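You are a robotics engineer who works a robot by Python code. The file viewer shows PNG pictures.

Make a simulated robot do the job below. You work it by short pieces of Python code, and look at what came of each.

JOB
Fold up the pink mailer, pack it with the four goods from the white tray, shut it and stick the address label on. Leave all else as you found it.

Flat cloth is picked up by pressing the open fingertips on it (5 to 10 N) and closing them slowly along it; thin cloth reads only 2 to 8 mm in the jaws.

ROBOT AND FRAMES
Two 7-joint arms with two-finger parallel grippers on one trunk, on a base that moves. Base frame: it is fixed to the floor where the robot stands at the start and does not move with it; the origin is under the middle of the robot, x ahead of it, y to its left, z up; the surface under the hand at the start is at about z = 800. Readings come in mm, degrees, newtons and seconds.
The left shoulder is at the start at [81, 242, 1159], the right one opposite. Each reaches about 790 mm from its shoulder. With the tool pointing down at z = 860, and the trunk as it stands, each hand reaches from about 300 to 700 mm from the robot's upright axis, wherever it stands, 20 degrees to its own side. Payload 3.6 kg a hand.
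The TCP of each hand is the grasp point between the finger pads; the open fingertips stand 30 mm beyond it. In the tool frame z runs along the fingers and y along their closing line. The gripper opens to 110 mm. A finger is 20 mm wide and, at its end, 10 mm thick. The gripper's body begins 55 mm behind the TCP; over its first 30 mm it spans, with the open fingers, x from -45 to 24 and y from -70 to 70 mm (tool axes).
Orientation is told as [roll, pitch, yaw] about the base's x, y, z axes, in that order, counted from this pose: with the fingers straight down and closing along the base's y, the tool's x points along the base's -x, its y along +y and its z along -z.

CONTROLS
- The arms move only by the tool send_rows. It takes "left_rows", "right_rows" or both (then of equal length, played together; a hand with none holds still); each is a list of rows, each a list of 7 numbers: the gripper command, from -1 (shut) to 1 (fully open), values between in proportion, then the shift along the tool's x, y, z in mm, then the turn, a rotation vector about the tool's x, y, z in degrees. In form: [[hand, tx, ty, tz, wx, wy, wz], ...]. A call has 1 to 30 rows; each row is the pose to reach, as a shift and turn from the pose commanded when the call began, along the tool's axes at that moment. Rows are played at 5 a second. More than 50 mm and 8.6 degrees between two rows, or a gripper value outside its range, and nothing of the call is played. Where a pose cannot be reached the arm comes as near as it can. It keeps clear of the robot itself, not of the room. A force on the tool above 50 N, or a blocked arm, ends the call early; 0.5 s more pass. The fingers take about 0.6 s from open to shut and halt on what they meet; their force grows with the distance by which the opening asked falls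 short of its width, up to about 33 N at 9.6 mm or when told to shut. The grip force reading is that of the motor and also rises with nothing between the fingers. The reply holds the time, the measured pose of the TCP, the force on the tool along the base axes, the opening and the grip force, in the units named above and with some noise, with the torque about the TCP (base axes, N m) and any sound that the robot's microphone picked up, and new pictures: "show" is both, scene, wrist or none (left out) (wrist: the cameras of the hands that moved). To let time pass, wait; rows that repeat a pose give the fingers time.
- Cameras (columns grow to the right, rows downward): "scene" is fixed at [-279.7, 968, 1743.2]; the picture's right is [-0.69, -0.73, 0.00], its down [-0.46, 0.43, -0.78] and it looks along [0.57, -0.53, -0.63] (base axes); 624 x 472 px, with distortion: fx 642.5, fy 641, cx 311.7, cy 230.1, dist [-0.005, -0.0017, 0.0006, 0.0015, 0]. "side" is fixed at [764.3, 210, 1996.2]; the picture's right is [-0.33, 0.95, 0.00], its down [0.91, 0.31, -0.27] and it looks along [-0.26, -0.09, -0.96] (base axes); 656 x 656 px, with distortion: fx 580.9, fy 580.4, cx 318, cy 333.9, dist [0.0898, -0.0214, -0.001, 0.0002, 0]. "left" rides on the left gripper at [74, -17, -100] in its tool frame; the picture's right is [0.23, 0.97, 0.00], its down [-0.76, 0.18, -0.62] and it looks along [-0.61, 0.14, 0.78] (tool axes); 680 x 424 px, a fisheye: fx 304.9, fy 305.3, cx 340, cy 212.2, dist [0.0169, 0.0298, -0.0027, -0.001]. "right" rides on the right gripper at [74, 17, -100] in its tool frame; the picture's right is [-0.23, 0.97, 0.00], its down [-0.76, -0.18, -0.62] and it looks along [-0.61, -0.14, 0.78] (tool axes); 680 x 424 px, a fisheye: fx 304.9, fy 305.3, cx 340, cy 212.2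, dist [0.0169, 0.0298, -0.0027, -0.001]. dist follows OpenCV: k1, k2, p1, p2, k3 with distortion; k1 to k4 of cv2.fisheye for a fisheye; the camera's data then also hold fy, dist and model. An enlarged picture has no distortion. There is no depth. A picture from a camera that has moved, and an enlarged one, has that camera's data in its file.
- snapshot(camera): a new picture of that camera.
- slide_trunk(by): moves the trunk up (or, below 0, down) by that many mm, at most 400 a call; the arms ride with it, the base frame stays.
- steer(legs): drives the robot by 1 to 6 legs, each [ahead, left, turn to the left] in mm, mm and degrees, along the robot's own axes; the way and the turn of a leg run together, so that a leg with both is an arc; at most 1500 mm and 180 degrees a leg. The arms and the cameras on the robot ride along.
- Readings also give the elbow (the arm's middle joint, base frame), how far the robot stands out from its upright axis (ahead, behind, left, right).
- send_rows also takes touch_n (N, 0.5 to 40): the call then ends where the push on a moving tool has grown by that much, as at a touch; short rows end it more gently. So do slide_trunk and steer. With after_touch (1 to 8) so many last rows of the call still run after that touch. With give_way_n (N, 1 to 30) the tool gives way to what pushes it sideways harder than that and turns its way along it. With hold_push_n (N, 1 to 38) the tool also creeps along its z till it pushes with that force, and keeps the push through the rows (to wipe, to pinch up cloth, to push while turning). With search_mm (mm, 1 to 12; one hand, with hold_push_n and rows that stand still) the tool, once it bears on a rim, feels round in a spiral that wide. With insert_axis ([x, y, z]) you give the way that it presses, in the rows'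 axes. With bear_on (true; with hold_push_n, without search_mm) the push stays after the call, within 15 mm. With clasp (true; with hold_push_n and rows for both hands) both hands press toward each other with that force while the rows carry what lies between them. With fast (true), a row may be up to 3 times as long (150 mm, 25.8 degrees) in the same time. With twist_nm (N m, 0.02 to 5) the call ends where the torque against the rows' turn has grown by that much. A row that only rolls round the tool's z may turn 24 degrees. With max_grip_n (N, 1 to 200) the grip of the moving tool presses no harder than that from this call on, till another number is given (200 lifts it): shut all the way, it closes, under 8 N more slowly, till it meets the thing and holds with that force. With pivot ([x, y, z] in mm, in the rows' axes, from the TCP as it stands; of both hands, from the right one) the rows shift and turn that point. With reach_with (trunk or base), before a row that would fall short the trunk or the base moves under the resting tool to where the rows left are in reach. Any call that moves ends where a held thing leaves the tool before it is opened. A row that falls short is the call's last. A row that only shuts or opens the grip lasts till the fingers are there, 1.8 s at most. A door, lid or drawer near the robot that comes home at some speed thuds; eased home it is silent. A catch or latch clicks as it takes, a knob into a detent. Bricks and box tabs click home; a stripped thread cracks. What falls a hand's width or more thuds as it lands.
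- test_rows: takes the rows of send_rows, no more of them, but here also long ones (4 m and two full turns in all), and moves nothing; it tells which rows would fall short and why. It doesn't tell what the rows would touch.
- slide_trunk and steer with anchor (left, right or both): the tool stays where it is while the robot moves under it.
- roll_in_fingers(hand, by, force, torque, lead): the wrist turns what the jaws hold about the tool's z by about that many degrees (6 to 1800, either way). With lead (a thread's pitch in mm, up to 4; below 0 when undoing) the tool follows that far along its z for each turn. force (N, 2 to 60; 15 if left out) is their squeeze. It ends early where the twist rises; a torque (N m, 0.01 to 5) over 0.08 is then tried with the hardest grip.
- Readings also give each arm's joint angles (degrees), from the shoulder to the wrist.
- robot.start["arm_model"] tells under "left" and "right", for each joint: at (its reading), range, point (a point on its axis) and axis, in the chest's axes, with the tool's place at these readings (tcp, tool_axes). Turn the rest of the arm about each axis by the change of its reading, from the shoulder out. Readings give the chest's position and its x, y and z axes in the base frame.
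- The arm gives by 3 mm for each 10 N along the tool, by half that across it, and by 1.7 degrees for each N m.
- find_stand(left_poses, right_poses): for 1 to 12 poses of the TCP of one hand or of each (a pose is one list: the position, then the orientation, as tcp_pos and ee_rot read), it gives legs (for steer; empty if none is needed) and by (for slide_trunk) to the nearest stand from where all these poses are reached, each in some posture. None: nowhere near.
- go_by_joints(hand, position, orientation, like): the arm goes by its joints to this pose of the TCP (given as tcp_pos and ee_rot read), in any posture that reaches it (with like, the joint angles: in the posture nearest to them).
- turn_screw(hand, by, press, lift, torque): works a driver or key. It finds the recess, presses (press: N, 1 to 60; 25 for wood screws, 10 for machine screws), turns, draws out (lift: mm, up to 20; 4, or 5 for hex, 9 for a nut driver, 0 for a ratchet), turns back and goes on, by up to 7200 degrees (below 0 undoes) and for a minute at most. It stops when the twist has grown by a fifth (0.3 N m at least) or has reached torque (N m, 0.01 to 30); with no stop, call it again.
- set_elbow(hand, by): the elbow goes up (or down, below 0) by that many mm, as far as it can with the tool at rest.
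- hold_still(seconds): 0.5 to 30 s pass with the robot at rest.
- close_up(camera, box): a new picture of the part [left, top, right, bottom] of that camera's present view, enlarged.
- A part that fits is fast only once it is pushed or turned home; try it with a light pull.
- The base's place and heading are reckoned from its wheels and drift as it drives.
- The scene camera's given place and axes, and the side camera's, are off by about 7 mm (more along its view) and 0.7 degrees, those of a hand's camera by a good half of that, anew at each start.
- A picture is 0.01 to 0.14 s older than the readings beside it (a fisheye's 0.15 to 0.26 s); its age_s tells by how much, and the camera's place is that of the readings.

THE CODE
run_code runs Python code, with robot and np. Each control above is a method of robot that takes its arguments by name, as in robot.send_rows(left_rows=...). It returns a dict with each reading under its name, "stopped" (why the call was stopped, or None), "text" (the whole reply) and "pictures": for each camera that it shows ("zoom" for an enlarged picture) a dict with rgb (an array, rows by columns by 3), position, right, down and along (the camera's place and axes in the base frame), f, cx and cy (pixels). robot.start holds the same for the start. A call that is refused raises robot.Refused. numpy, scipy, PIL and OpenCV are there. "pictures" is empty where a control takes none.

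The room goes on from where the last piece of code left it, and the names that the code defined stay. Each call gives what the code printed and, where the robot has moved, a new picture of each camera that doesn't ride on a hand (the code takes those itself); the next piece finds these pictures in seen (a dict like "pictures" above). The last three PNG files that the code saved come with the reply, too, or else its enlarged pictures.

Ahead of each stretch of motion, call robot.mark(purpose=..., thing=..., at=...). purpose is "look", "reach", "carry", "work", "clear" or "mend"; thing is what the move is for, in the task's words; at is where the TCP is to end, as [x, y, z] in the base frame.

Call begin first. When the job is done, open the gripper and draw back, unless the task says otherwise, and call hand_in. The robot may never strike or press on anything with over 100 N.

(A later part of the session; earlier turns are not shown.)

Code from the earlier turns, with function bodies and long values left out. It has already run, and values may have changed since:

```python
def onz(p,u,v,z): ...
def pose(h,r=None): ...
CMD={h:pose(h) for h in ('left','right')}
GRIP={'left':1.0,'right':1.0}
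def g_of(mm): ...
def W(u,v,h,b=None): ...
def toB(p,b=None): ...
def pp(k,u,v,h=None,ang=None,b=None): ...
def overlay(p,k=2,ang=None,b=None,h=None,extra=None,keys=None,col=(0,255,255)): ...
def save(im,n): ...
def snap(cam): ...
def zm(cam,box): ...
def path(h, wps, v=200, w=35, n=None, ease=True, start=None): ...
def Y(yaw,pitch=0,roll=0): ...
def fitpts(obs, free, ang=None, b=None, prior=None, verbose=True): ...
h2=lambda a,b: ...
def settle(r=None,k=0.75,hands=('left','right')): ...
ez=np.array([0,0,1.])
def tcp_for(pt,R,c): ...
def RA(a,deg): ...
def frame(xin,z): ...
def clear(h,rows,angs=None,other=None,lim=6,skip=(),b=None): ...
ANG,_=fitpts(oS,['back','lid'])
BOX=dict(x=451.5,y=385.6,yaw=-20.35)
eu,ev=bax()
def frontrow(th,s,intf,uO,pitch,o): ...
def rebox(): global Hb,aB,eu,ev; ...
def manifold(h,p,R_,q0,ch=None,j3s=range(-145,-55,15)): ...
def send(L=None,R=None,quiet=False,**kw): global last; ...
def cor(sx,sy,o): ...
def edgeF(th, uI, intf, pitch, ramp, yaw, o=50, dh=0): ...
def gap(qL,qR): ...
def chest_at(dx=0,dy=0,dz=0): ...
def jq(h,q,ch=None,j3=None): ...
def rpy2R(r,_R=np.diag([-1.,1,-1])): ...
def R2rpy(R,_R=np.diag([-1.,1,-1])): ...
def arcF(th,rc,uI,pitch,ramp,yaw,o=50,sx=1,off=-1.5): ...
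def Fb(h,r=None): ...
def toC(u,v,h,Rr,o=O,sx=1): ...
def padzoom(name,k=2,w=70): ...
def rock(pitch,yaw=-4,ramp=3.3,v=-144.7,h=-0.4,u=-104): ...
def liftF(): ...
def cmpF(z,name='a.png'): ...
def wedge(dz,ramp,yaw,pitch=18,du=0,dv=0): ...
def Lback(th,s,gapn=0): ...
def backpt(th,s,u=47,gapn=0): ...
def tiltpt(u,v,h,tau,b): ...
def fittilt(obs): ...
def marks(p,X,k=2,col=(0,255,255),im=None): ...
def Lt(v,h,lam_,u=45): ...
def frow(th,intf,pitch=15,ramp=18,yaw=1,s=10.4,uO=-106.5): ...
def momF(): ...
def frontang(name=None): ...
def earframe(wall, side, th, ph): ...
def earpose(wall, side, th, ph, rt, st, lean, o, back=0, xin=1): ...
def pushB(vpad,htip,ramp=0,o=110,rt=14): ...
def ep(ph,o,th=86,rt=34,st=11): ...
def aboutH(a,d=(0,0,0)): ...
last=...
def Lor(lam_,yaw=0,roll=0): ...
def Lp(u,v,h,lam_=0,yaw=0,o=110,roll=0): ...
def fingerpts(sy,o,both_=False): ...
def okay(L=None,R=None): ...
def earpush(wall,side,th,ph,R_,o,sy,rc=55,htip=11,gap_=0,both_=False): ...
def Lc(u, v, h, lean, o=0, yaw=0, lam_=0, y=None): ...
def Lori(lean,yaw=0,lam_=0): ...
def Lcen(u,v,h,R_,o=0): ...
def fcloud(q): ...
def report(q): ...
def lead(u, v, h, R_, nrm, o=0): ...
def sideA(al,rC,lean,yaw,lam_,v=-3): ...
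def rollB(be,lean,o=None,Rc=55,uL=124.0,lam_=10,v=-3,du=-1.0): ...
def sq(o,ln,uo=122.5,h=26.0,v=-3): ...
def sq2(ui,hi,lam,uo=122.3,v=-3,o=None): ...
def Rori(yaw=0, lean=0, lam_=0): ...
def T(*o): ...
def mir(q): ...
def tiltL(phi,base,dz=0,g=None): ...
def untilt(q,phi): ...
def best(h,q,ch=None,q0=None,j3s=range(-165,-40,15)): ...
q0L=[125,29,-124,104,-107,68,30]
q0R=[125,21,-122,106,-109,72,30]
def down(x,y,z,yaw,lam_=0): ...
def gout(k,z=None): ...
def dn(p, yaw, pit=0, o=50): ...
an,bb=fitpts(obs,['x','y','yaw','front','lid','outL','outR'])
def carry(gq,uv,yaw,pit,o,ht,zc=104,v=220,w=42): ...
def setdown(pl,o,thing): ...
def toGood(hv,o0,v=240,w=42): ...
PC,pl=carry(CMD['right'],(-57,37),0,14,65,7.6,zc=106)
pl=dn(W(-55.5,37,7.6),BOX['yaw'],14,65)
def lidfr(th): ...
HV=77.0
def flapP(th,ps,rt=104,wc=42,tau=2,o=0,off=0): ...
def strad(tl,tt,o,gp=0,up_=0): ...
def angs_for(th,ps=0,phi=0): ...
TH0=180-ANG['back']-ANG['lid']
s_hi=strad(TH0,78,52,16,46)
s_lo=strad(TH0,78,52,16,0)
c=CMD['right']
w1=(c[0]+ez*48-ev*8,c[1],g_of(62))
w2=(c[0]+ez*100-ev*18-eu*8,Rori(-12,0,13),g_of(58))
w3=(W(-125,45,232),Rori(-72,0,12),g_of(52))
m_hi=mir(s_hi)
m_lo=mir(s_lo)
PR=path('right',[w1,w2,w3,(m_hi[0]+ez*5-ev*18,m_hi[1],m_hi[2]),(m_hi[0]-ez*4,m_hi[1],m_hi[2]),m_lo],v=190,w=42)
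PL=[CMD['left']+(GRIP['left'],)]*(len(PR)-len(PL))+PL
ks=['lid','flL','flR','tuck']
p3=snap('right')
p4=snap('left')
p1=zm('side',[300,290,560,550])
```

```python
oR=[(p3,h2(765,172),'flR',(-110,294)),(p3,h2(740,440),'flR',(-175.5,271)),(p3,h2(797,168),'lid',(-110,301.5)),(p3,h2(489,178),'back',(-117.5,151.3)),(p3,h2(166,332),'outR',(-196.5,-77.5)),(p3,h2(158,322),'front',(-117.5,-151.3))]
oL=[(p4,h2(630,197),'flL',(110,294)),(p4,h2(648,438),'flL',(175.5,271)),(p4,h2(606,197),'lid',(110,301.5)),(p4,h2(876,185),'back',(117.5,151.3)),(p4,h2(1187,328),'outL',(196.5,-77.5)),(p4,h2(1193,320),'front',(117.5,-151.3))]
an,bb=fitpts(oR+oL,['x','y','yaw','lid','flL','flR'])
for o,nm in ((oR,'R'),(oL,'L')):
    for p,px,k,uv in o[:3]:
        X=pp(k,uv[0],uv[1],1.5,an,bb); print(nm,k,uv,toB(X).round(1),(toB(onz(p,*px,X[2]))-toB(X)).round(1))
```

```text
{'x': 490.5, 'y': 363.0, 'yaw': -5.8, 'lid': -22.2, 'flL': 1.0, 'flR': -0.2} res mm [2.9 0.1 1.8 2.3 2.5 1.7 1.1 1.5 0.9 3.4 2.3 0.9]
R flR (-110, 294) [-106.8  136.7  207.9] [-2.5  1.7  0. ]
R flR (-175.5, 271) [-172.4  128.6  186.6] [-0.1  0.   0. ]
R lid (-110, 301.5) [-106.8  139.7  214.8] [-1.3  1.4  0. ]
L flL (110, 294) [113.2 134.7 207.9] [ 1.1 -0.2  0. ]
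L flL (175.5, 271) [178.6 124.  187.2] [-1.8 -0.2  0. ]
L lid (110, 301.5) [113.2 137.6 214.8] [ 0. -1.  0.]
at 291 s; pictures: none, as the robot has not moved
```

```python
BOX.update(x=490.2,y=363.0,yaw=-5.9); rebox(); ANG['lid']=-22.3
def flapP(th,ps,rt=104,wc=42,tau=2,o=0,off=0):
    rr,nn=lidfr(th); p=np.radians(ps); w=eu*np.cos(p)+nn*np.sin(p); t=-eu*np.sin(p)+nn*np.cos(p); a=np.radians(tau)
    R_=frame(-w,-(rr*np.cos(a)+w*np.sin(a))); tip=W(110.3,HV,76.5)+rr*rt+w*wc+t*off
    return (tip-30*R_[:,2],R_,g_of(o))
tA_=[(113,80,46,8),(111,83,38,0),(106,87,27,0),(101,91,17,0),(97,94,10,0)]
LA=[strad(*t) for t in tA_]+[flapP(95,0,o=6.5)]
thA=[t[0] for t in tA_]+[95]
clear('left',LA,[angs_for(t) for t in thA],lim=6); 
tB_=[(95-15*(i/13)**1.5,97*i/13) for i in range(1,14)]+[(75,97),(70,97)]
LB2=[flapP(*t) for t in tB_]
print('--'); clear('left',[(q[0],q[1],g_of(3)) for q in LB2],[angs_for(*t) for t in tB_],other=[mir(q) for q in LB2],lim=6,skip=('flL',))
LC2=[flapP(t,97) for t in (65,60,55,51)]
settle(k=0.8)
allL=LA+LB2+LC2; print(okay(allL,[mir(q) for q in allL]))
if okay(LA,[mir(q) for q in LA]):
    robot.mark(purpose='reach',thing='pink mailer (lid side flaps)',at=[float(x) for x in mir(LA[-1])[0]])
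    r=send(LA,[mir(q) for q in LA],max_grip_n=200); print(Fb('left'),Fb('right'))
    q=flapP(95,0)
    r=send([q],[mir(q)]); print(Fb('left'),Fb('right'))
ANG.update(angs_for(95))
p3=snap('right'); p4=snap('left'); save(overlay(p3,2,keys=ks+['outR','front']),'c.png'); save(overlay(p4,2,keys=ks+['outL','front']),'b.png')
p1=zm('side',[300,290,560,550]); save(overlay(p1,1),'a.png')
```

```text
0 flL:fin-=6
1 flL:fin-=-2
2 flL:fin-=-1
3 flL:fin-=-1
4 tuck:cam=6 flL:fin-=-0
5 tuck:cam=6 flL:tip-=2
--
True
t=293.2 stopped=None
 left: [595.8, 506.3, 1012.4] rot [5.4, 1.7, 83.9] F [0.3, -0.7, 0.1] T [-0.04, 0.01, 0.01] open 7.7 gf 0.0 dcmd [1.6, -0.1, 2.4]
 right: [561.1, 202.9, 1010.6] rot [-5.4, 1.8, -95.7] F [0.5, -0.1, -0.6] T [-0.01, 0.01, 0.02] open 6.3 gf 1.6 dcmd [-1.5, 1.6, 0.6]
  | left joints allow a turn about the tool's z of: [60.0, -280.0]
  | right joints allow a turn about the tool's z of: [270.0, -90.0]
  | stops so far: 1, the hardest at 68 N
[-0.7  0.4  0.1] [-0.   0.5 -0.6]
t=293.8 stopped=None
 left: [593.6, 506.1, 1011.4] rot [5.5, 2.2, 83.8] F [2.2, 3.4, 6.1] T [-0.17, 0.07, 0.08] open 1.8 gf 33.1 dcmd [-0.6, -0.3, 1.4]
 right: [560.7, 201.5, 1012.3] rot [-5.5, 1.8, -95.6] F [-2.3, -0.3, 4.3] T [-0.12, 0.15, 0.07] open 2.0 gf 31.7 dcmd [-1.9, 0.2, 2.3]
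  | left_mean force: [0.41, 0.78, 2.01]
  | right_mean force: [-1.46, -0.43, 3.22]
  | left joints allow a turn about the tool's z of: [60.0, -280.0]
  | right joints allow a turn about the tool's z of: [270.0, -90.0]
  | stops so far: 1, the hardest at 68 N
[3.6 1.8 6.1] [-0.5 -2.3  4.3]
at 294 s; pictures: scene, side, c.png, b.png, a.png
```

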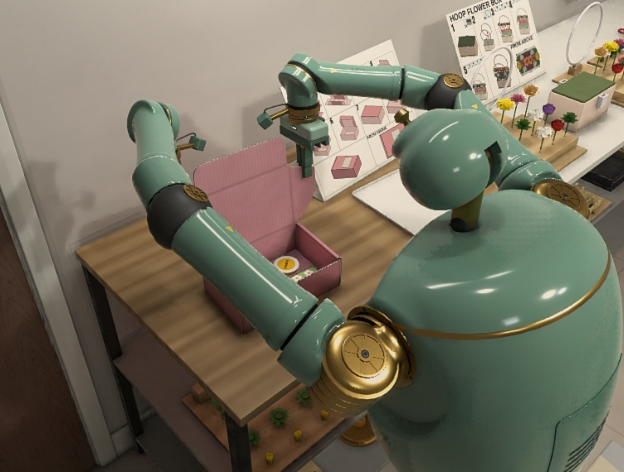

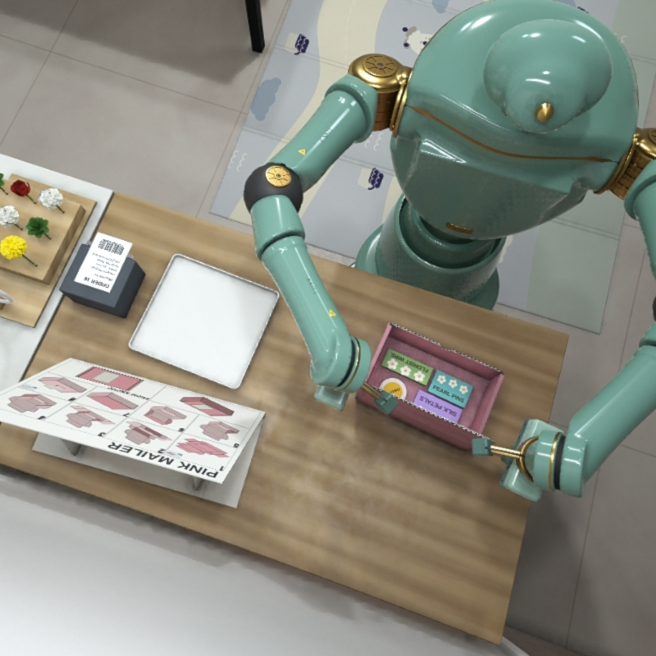

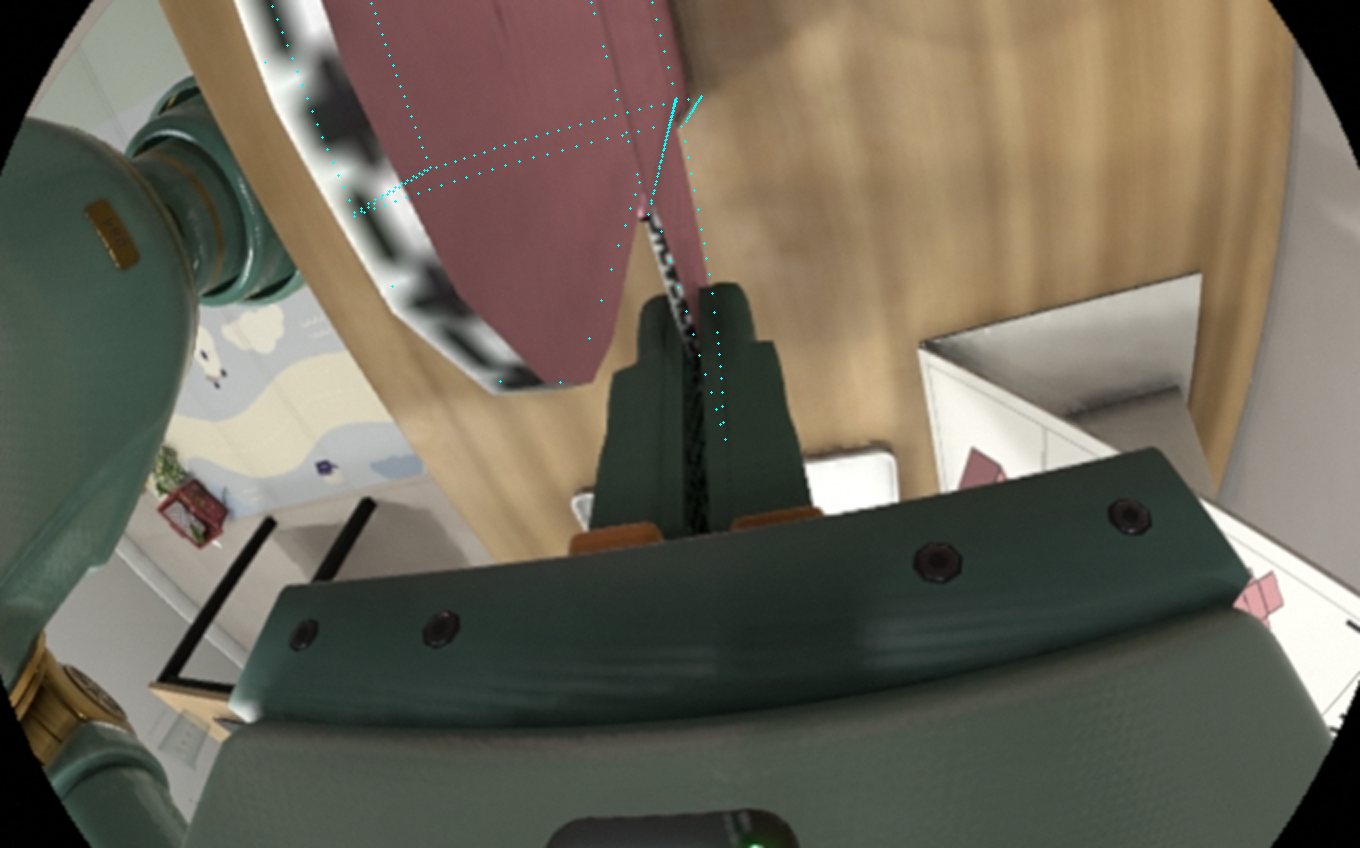

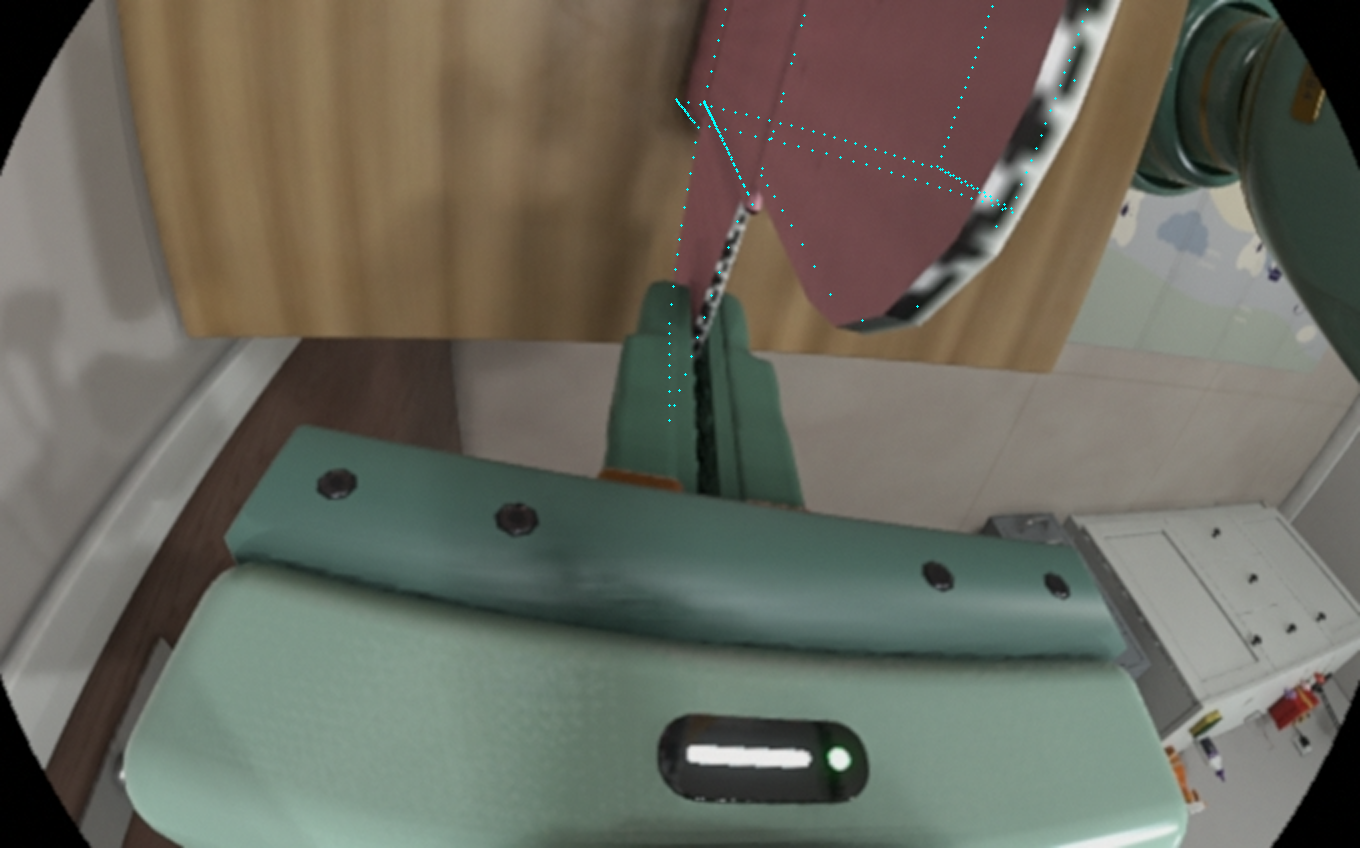

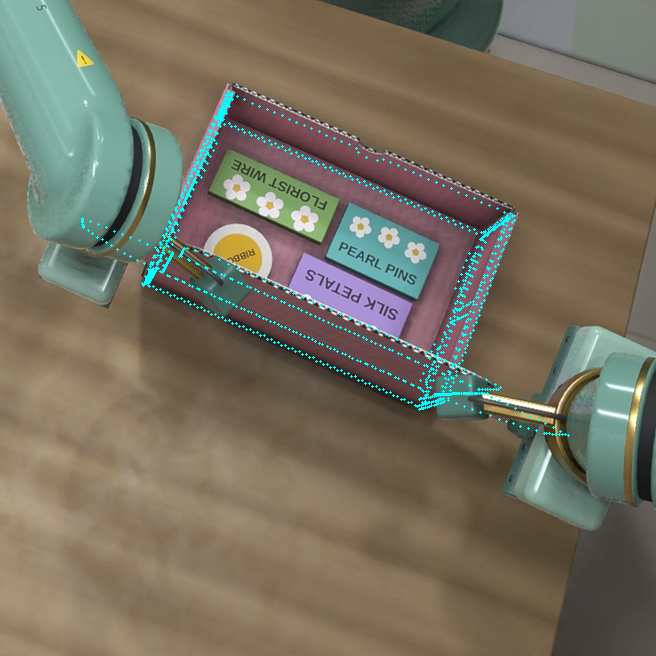

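```python
z1=zm('side',[355,370,425,440]); z2=zm('scene',[170,90,340,220]); z3=zm('side',[450,410,530,490])
save(z1['rgb'],'a.png'); save(z2['rgb'],'b.png'); save(z3['rgb'],'c.png')
```

```text
at 294 s; pictures: a.png, b.png, c.png
```

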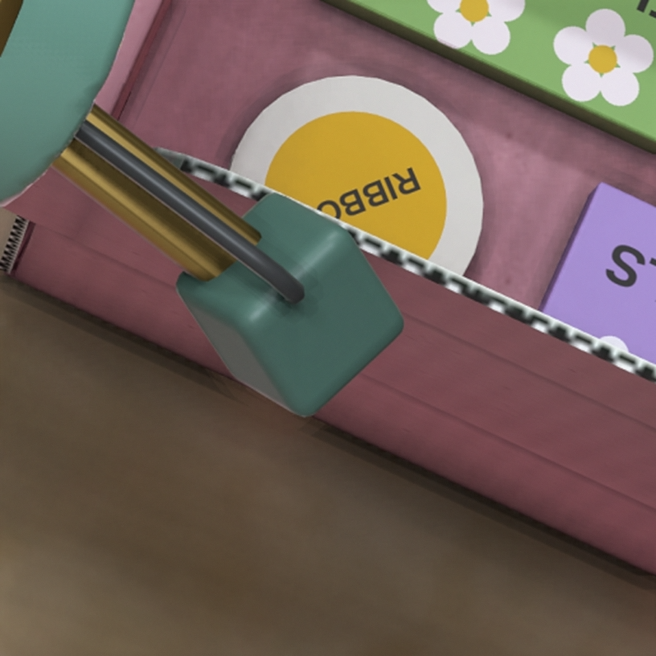

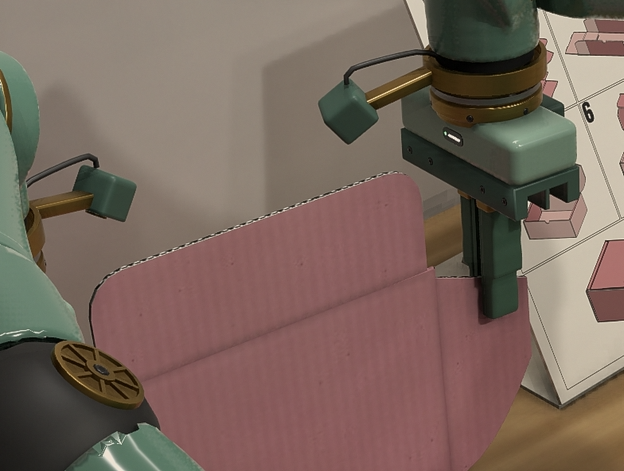

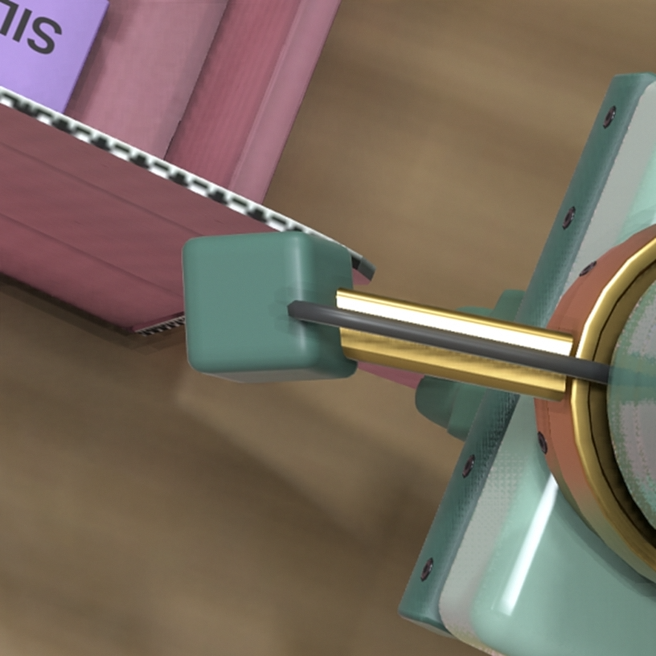

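```python
LB2=[flapP(*t,rt=105.3) for t in tB_]; RB2=[mir(q) for q in LB2]
if okay(LB2,RB2):
    robot.mark(purpose='work',thing='pink mailer (lid side flaps)',at=[float(x) for x in RB2[-1][0]])
    r=send(LB2,RB2); print(Fb('left'),Fb('right')); print(r['left_joint angles'],r['right_joint angles'])
ANG.update(angs_for(70,97))
p3=snap('right'); p4=snap('left'); save(overlay(p3,2,keys=ks+['outR','front']),'c.png')
p1=zm('side',[330,290,530,490]); save(overlay(p1,1),'a.png'); p2=zm('scene',[180,160,380,340]); save(p2['rgb'],'b.png')
```

```text
t=297.2 stopped=None
 left: [491.9, 468.3, 989.1] rot [2.4, 22.3, -179.0] F [-0.4, -1.0, 1.0] T [-0.06, -0.11, -0.17] open 1.8 gf 32.9 dcmd [0.3, -0.2, 0.1]
 right: [468.0, 259.0, 989.5] rot [-2.4, 21.9, 167.0] F [-0.2, 1.5, 2.4] T [-0.1, -0.04, 0.12] open 2.0 gf 31.3 dcmd [-2.0, -0.5, 0.5]
  | left joints allow a turn about the tool's z of: [220.0, -150.0]
  | right joints allow a turn about the tool's z of: [130.0, -240.0]
  | stops so far: 1, the hardest at 68 N
[-1.  -0.3  1. ] [ 1.5 -0.4  2.4]
[141.7, 32.1, -120.2, 113.4, -107.4, 73.8, 57.3] [115.3, 26.3, -87.3, 112.1, -139.3, 115.6, 59.3]
at 297 s; pictures: scene, side, c.png, a.png, b.png
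```

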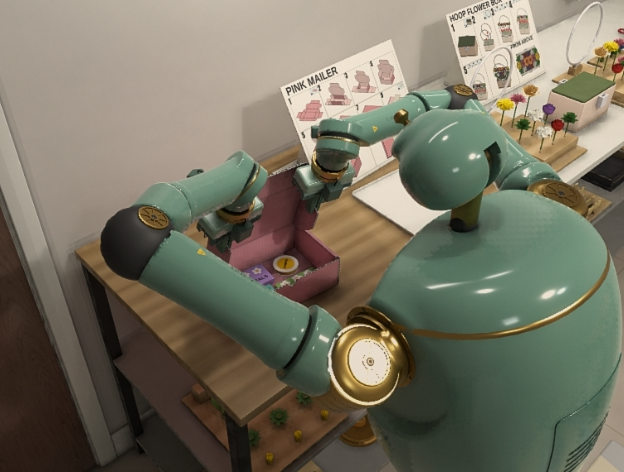

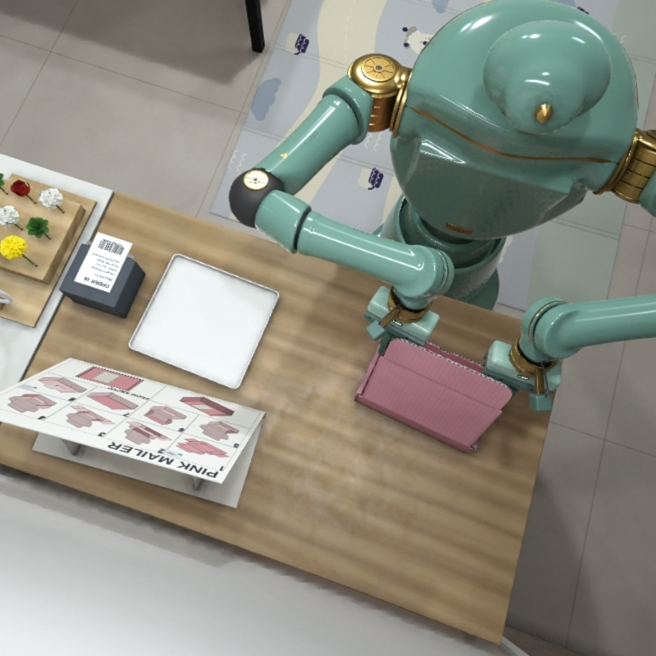

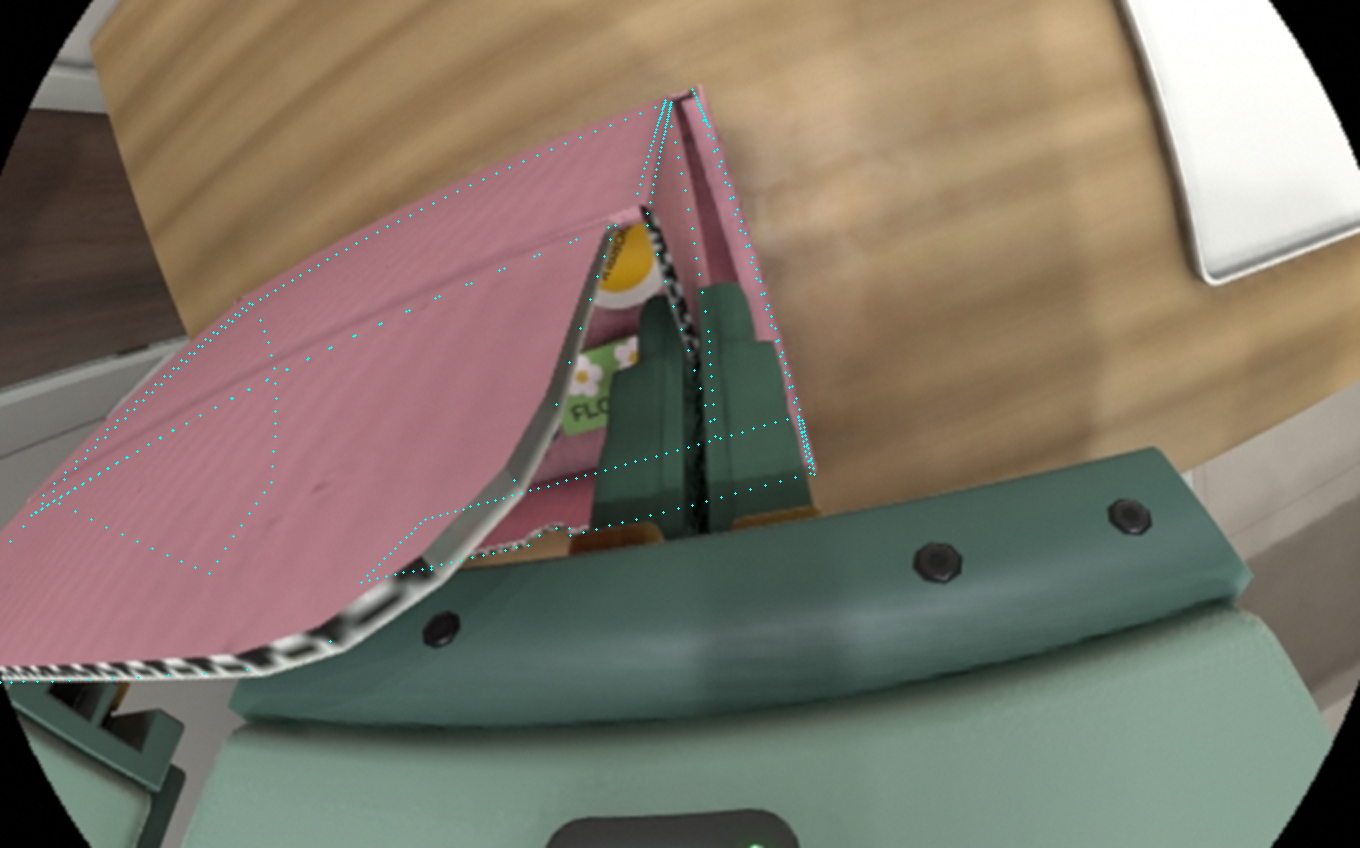

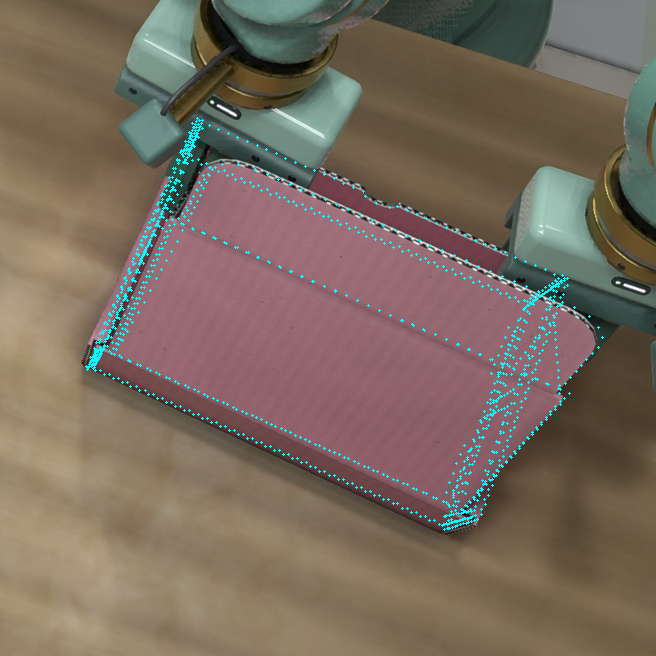

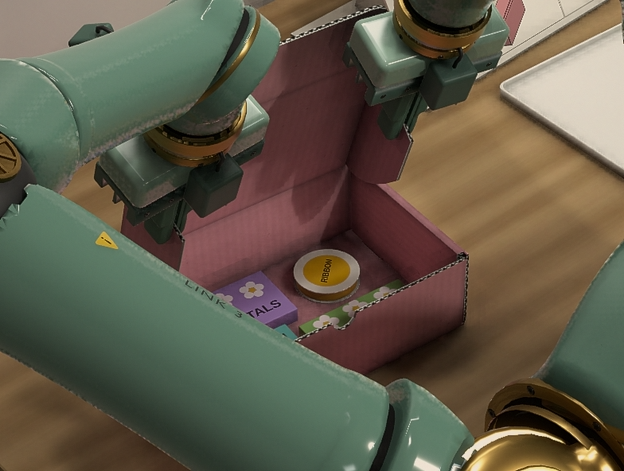

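```python
qL=last['left_joint angles']; qR=last['right_joint angles']; J3=(-140,-130,-120,-105,-90)
for th,rt,wc,off in ((50,105,42,0),(50,141,42,0),(50,128,64,0),(50,141,42,-60),(53,141,42,0),(47,105,42,0)):
    q=flapP(th,97,rt=rt,wc=wc,off=off); print(th,rt,wc,off,best('left',q,None,qL,J3)[:2],best('right',mir(q),None,qR,J3)[:2])
def tuckP(th,phi,s,lam_,o,u=-45,gp=0):
    # right hand, jaws along v; the front finger's tip on the tuck flap's outer face
    rr,nn=lidfr(th); p=np.radians(phi); d=rr*np.cos(p)+nn*np.sin(p); t=-rr*np.sin(p)+nn*np.cos(p)
    C=W(u,HV,76.5)+rr*150.2+d*s-t*(1.5+gp); R_=Rori(-90,0,lam_); sg=-np.sign(R_[:,1]@ev)
    P=np.array([(0,sg*y,30.) for y in (o/2,o/2+10)]); k=np.argmax((P@R_.T)@t)
    return (tcp_for(C,R_,P[k]),R_,g_of(o))
def reargap(q,th):
    rr,nn=lidfr(th); o=(q[2]+1)*55; sg=np.sign(q[1][:,1]@ev); X=q[0]+q[1]@[0,sg*o/2,30]-W(0,HV,76.5); return round(X@rr,1),round(-X@nn-1.5,1)
for t in ((50,0,58,5,40),(50,40,54,0,45),(50,80,49,-5,55),(50,106,44,-5,61),(35,106,44,10,61),(22,106,44,23,61)):
    q=tuckP(*t); print(t,toB(q[0]).round(0),reargap(q,t[0]),best('right',q,None,[125,21,-122,106,-109,72,-30],J3)[:2])
def holdL(h,u=124.5,ln=16,o=72,v=24):
    R_=RA(ev,-ln)@RA(ez,270)@Y(BOX['yaw']); return (tcp_for(W(u,v,h),R_,(0,0,30)),R_,g_of(o))
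print(R2rpy(holdL(78)[1]),best('left',holdL(78),None,[125,29,-124,104,-107,68,130],J3))
clear('left',[holdL(79)],angs_for(52,90),other=[tuckP(50,106,44,-5,61)],lim=12)
```

```text
50 105 42 0 (np.float64(11.033011282431914), array([ 142.,   33., -130.,  133., -145.,   70.,   94.])) (np.float64(15.64780516739225), array([ 148.,    9., -130.,  128., -133.,   73.,  116.]))
50 141 42 0 (np.float64(6.5612257670100576), array([ 158.,   26., -140.,  137., -136.,   57.,  105.])) (np.float64(12.27931277374779), array([ 146.,   15., -120.,  132., -133.,   85.,  107.]))
50 128 64 0 (np.float64(4.5902357323027445), array([ 154.,   25., -140.,  139., -144.,   61.,  110.])) (np.float64(11.056904191073016), array([ 154.,    4., -130.,  133., -129.,   70.,  123.]))
50 141 42 -60 (np.float64(3.6983089322258706), array([ 154.,   45., -140.,  140., -141.,   64.,   88.])) (np.float64(2.997602566772258), array([ 164.,   11., -140.,  141., -129.,   59.,  125.]))
53 141 42 0 (np.float64(9.711068817119042), array([ 151.,   33., -130.,  134., -131.,   67.,   89.])) (np.float64(14.755735271250643), array([ 147.,   16., -120.,  129., -127.,   82.,  103.]))
47 105 42 0 (np.float64(8.718007084901217), array([ 139.,   33., -130.,  135., -153.,   74.,   97.])) (np.float64(13.854326126242483), array([ 146.,    8., -130.,  130., -139.,   77.,  119.]))
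(50, 0, 58, 5, 40) [-45. -28. 269.] (np.float64(179.5), np.float64(41.0)) (np.float64(35.495421418489194), array([ 128.,   12.,  -90.,   86., -112.,  118.,  -50.]))
(50, 40, 54, 0, 45) [-45. -40. 232.] (np.float64(157.2), np.float64(7.1)) (np.float64(36.18487249860335), array([ 123.,   13.,  -90.,   88., -111.,  116.,  -47.]))
(50, 80, 49, -5, 55) [-45. -33. 196.] (np.float64(121.3), np.float64(-10.6)) (np.float64(35.73668255600349), array([ 117.,   13.,  -90.,   85., -112.,  117.,  -50.]))
(50, 106, 44, -5, 61) [-45. -12. 183.] (np.float64(96.4), np.float64(-1.1)) (np.float64(34.705442909270204), array([ 115.,   12.,  -90.,   80., -114.,  117.,  -54.]))
(35, 106, 44, 10, 61) [-45. -37. 156.] (np.float64(96.4), np.float64(-1.1)) (np.float64(36.568442006276015), array([ 112.,   15.,  -90.,  100., -127.,  111.,  -35.]))
(22, 106, 44, 23, 61) [-45. -52. 129.] (np.float64(96.4), np.float64(-1.1)) (np.float64(32.63781190808065), array([ 122.,   13., -105.,  111., -129.,   95.,  -13.]))
[  0.  -16.  -95.9] (np.float64(57.0), array([ 104.,   37.,  -90.,   85., -107.,   95.,  103.]), array([ 303.,  741., 1094.]))
0 back:tip+=7 lid:tip+=4 ebL:tip+=5 efL:tip-=10 flL:tip+=4 outL:tip+=2 spL:tip+=2 inL:tip-=3
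at 297 s; pictures: none, as the robot has not moved
```

```python
LC2=[flapP(t,97,rt=105.3) for t in (66.5,62,57.5,53,50)]; RC2=[mir(q) for q in LC2]
if okay(LC2,RC2):
    robot.mark(purpose='work',thing='pink mailer (lid, side flaps into the box)',at=[float(x) for x in RC2[-1][0]])
    r=send(LC2,RC2); print(Fb('left'),Fb('right')); print(r['left_joint angles'],r['right_joint angles'])
ANG.update(angs_for(50,97))
p3=zm('right',[280,10,420,150]); p4=zm('left',[260,10,400,150]); save(p3['rgb'],'c.png'); save(p4['rgb'],'b.png')
p1=zm('side',[330,290,530,490]); save(overlay(p1,1,keys=['lid','tuck','spL','spR']),'a.png')
```

```text
t=298.5 stopped=None
 left: [460.0, 471.3, 952.5] rot [6.1, 42.5, -176.8] F [-0.2, -0.9, 0.1] T [-0.01, -0.49, -0.19] open 1.9 gf 32.8 dcmd [1.5, -0.6, -0.2]
 right: [437.7, 263.7, 953.4] rot [-5.2, 41.7, 165.5] F [2.2, 2.5, 2.3] T [-0.14, 0.25, 0.12] open 2.0 gf 31.8 dcmd [0.8, 0.8, 0.7]
  | left joints allow a turn about the tool's z of: [280.0, -110.0]
  | right joints allow a turn about the tool's z of: [90.0, -310.0]
  | stops so far: 1, the hardest at 68 N
[-0.9 -0.1  0.1] [2.7 1.9 2.3]
[140.6, 34.4, -127.7, 135.4, -148.7, 74.4, 92.7] [121.7, 22.3, -104.2, 129.9, -158.4, 112.6, 85.4]
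at 299 s; pictures: scene, side, c.png, b.png, a.png
```

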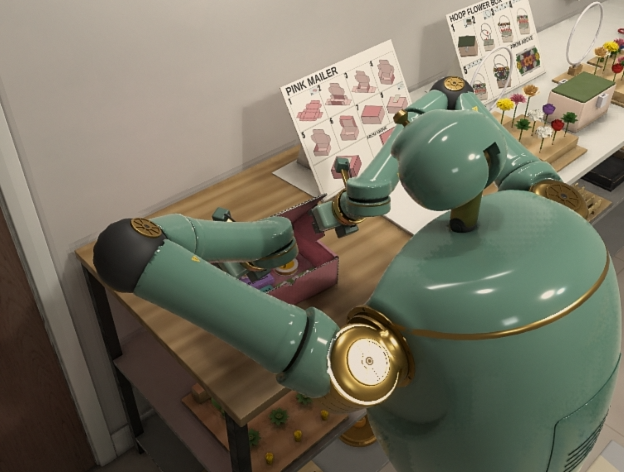

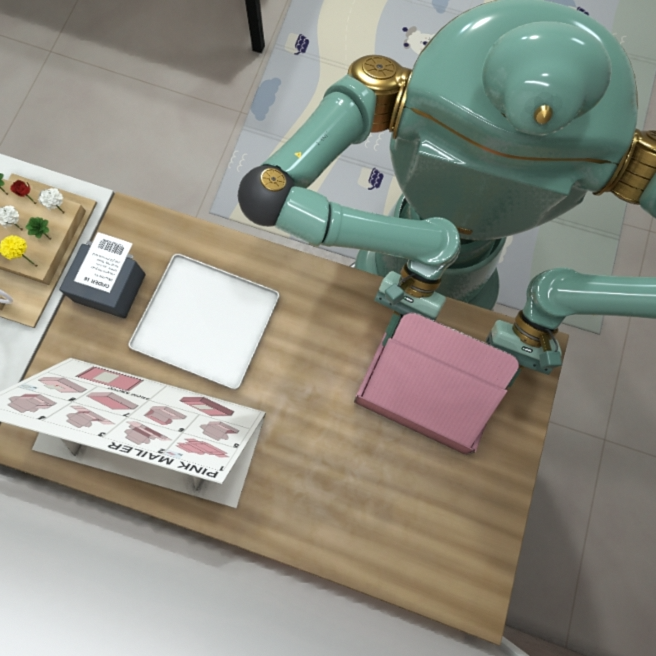

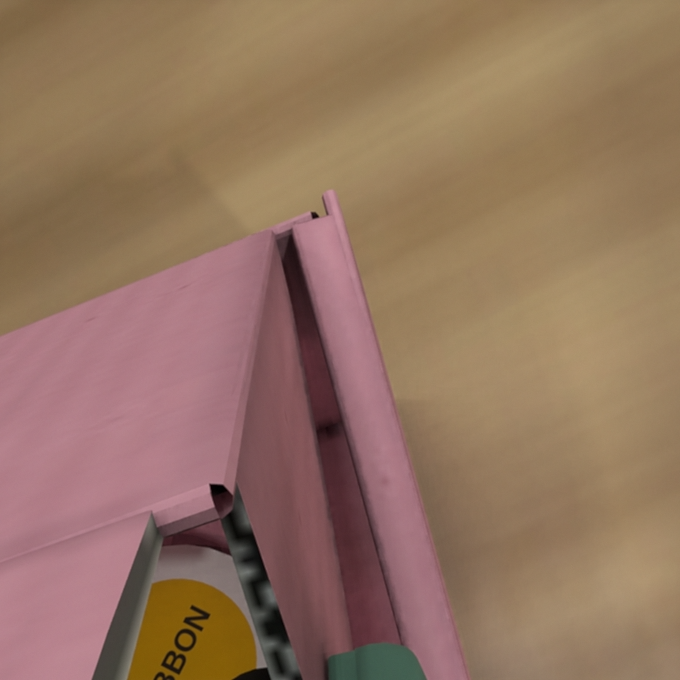

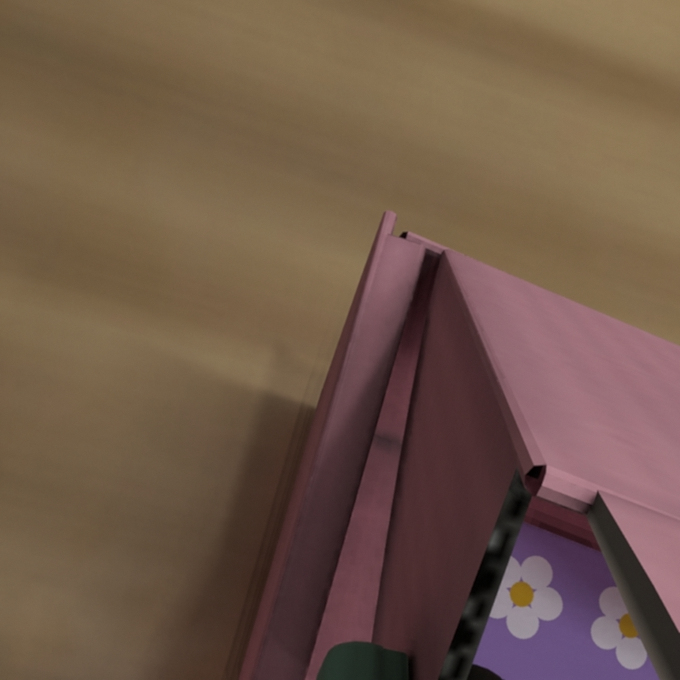

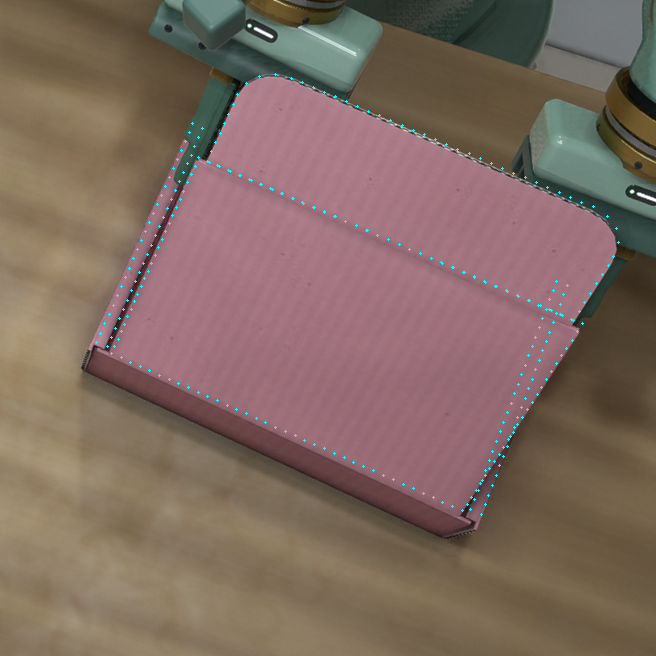

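```python
p2=zm('scene',[265,185,365,310]); p5=snap('right'); p6=snap('left')
kk=['lid','tuck','spL','spR','front','outR','outL','back']
save(overlay(p2,1,keys=kk),'a.png'); save(overlay(p5,2,keys=kk),'b.png'); save(overlay(p6,2,keys=kk),'c.png')
```

```text
at 299 s; pictures: a.png, b.png, c.png
```

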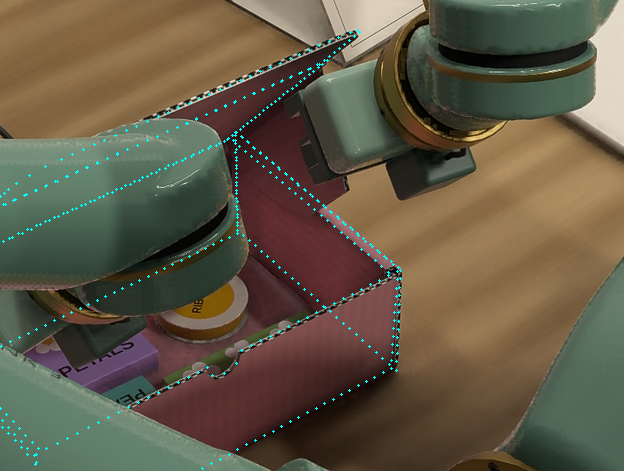

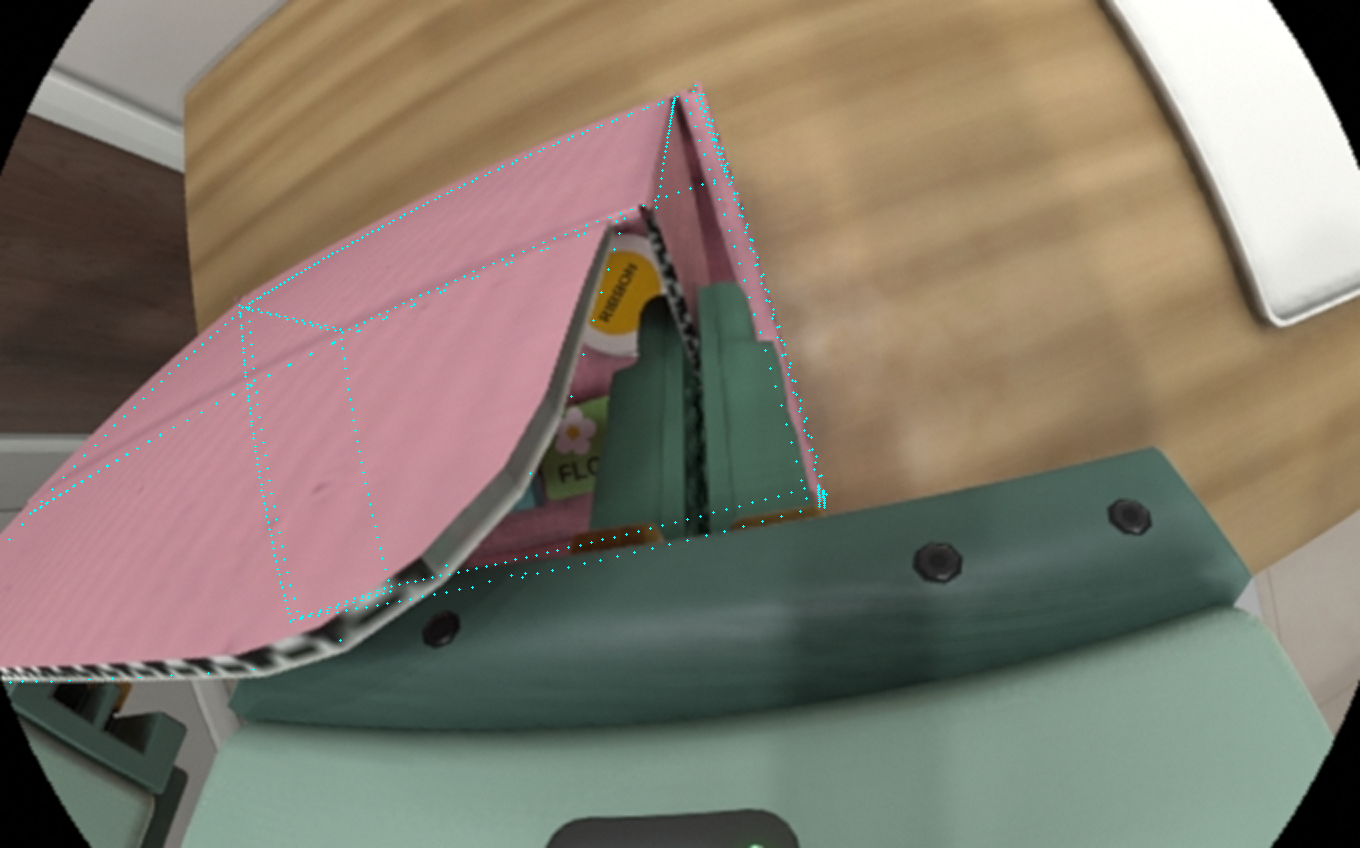

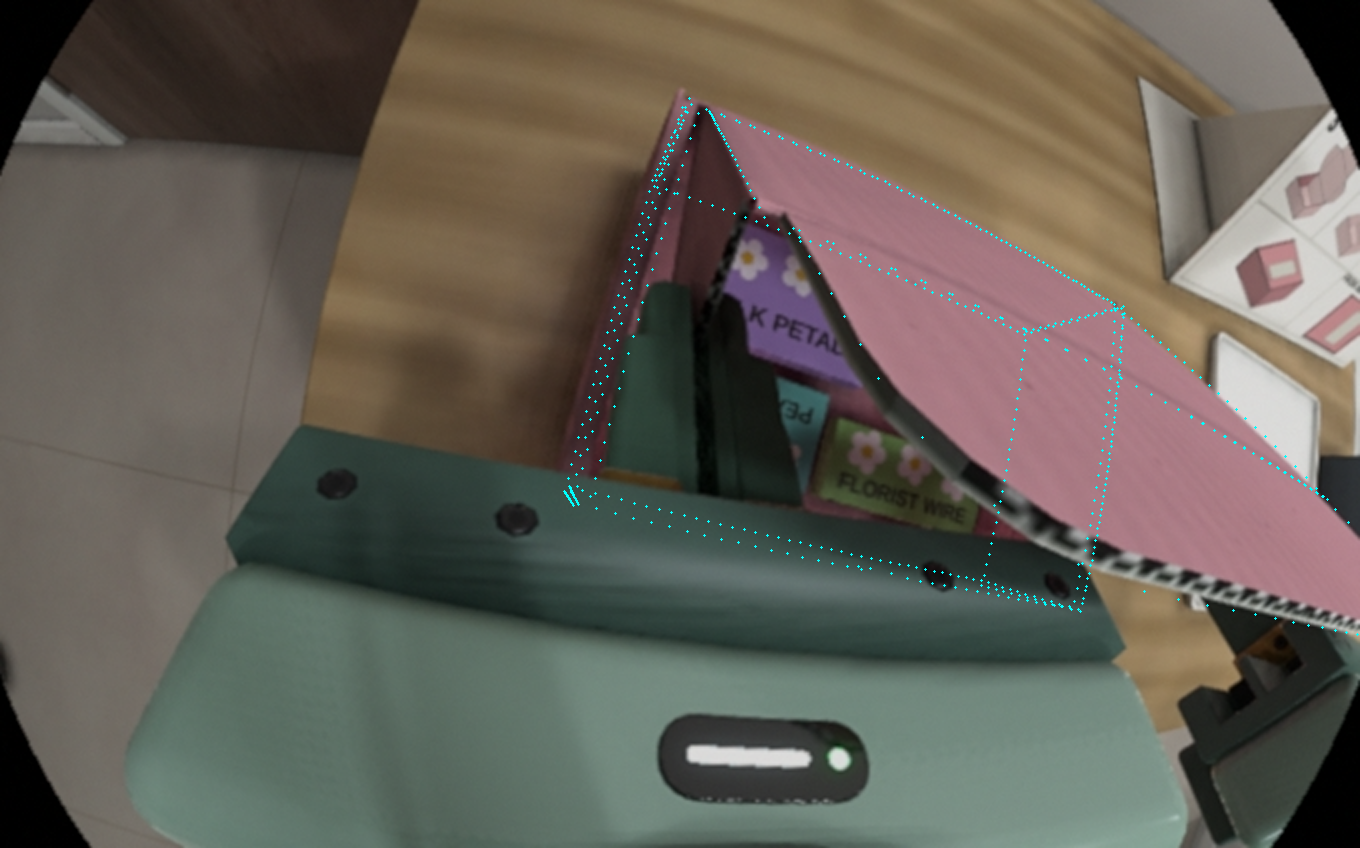

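```python
BOX['x']+=1.3; rebox()
def lidpt(u,r_,n_,th=50):
    rr,nn=lidfr(th); return W(u,HV,76.5)+rr*r_+nn*n_
def at_(P,R_,o): return (tcp_for(P,R_,(0,0,30)),R_,g_of(o))
cR=CMD['right']; rr,nn=lidfr(50)
k0=(cR[0],cR[1],g_of(28)); k1=(cR[0]+rr*37-eu*3,cR[1],g_of(28))
k2=at_(lidpt(-142,150,33),Rori(-160,0,33),28)
k3=at_(lidpt(-152,170,-8),Rori(-118,0,20),34)
k4=at_(lidpt(-118,192,-36),Rori(-94,0,10),44)
kw=tuckP(50,0,57,7,56,u=-60,gp=3)
k5=(kw[0]-nn*12-eu*12,kw[1],kw[2])
PR=[k0,k0]+path('right',[k1,k2,k3,k4,k5,kw],v=140,w=38,start=k0)
ANG.update(flR=90)
Lnow=[pose('left',last)+(g_of(3),)]
clear('right',PR,other=Lnow,lim=7); print(len(PR),okay(None,PR))
```

```text
0 flR:tip+=6
1 flR:tip+=6
19 tuck:tip-=3
20 True
at 299 s; pictures: scene, side
```

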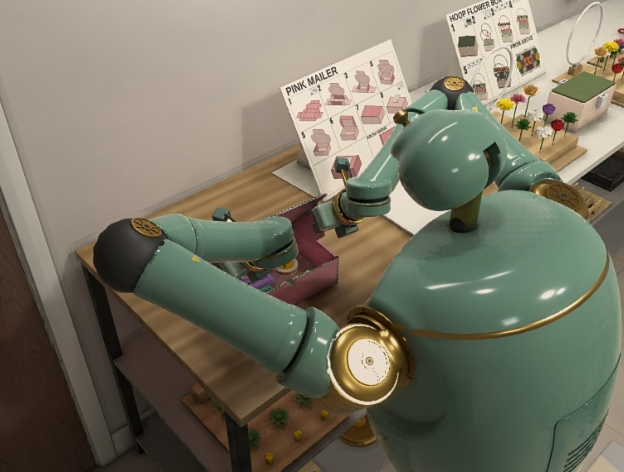

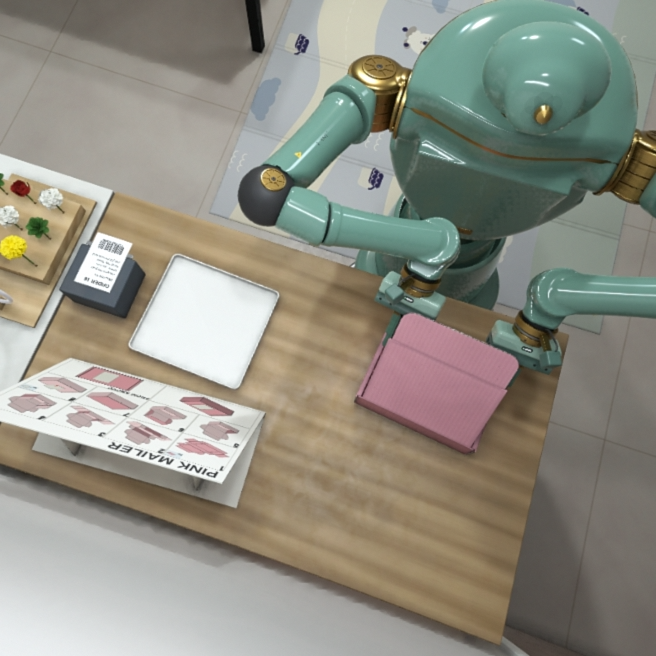

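```python
robot.mark(purpose='reach',thing='pink mailer (tuck flap)',at=[float(x) for x in kw[0]])
r=send(None,[k0])
if r['right_opening']>22 and okay(None,PR[2:]):
    r=send(None,PR[2:]); print(Fb('left'),Fb('right'),r['right_joint angles'])
p2=zm('scene',[200,130,400,310]); p5=snap('right'); p1=zm('side',[330,290,530,490])
save(overlay(p2,1,keys=kk),'a.png'); save(overlay(p5,2,keys=kk),'b.png'); save(overlay(p1,1,keys=kk),'c.png')
```

```text
t=299.9 stopped=None
 left: [460.2, 471.6, 952.9] rot [5.8, 42.3, -176.7] F [0.5, -0.5, 2.9] T [0.02, -0.27, -0.17] open 1.8 gf 32.9 dcmd [1.7, -0.3, 0.2]
 right: [436.6, 265.6, 952.9] rot [-5.9, 41.9, 165.0] F [0.4, 0.2, 0.7] T [0.0, 0.0, 0.01] open 28.1 gf 0.0 dcmd [-0.3, 2.7, 0.2]
  | left_mean force: [0.3, -1.3, 2.07]
  | right_mean force: [0.39, 0.2, 0.73]
  | right joints allow a turn about the tool's z of: [90.0, -310.0]
  | stops so far: 1, the hardest at 68 N
t=303.9 stopped=None
 left: [457.6, 472.3, 953.0] rot [5.8, 42.1, -176.8] F [0.3, 1.2, 3.5] T [0.06, -0.15, 0.0] open 1.8 gf 33.4 dcmd [-0.9, 0.4, 0.3]
 right: [465.4, 308.0, 1073.1] rot [7.1, -0.5, -95.7] F [0.8, -0.3, 0.3] T [0.02, 0.0, -0.05] open 56.1 gf 0.1 dcmd [-1.4, 2.8, 0.6]
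  | right joints allow a turn about the tool's z of: [220.0, -120.0]
  | stops so far: 1, the hardest at 68 N
[1.2 0.2 3.5] [-0.2  0.8  0.3] [139.1, 14.0, -102.4, 89.0, -97.1, 104.9, -46.2]
at 304 s; pictures: scene, side, a.png, b.png, c.png
```

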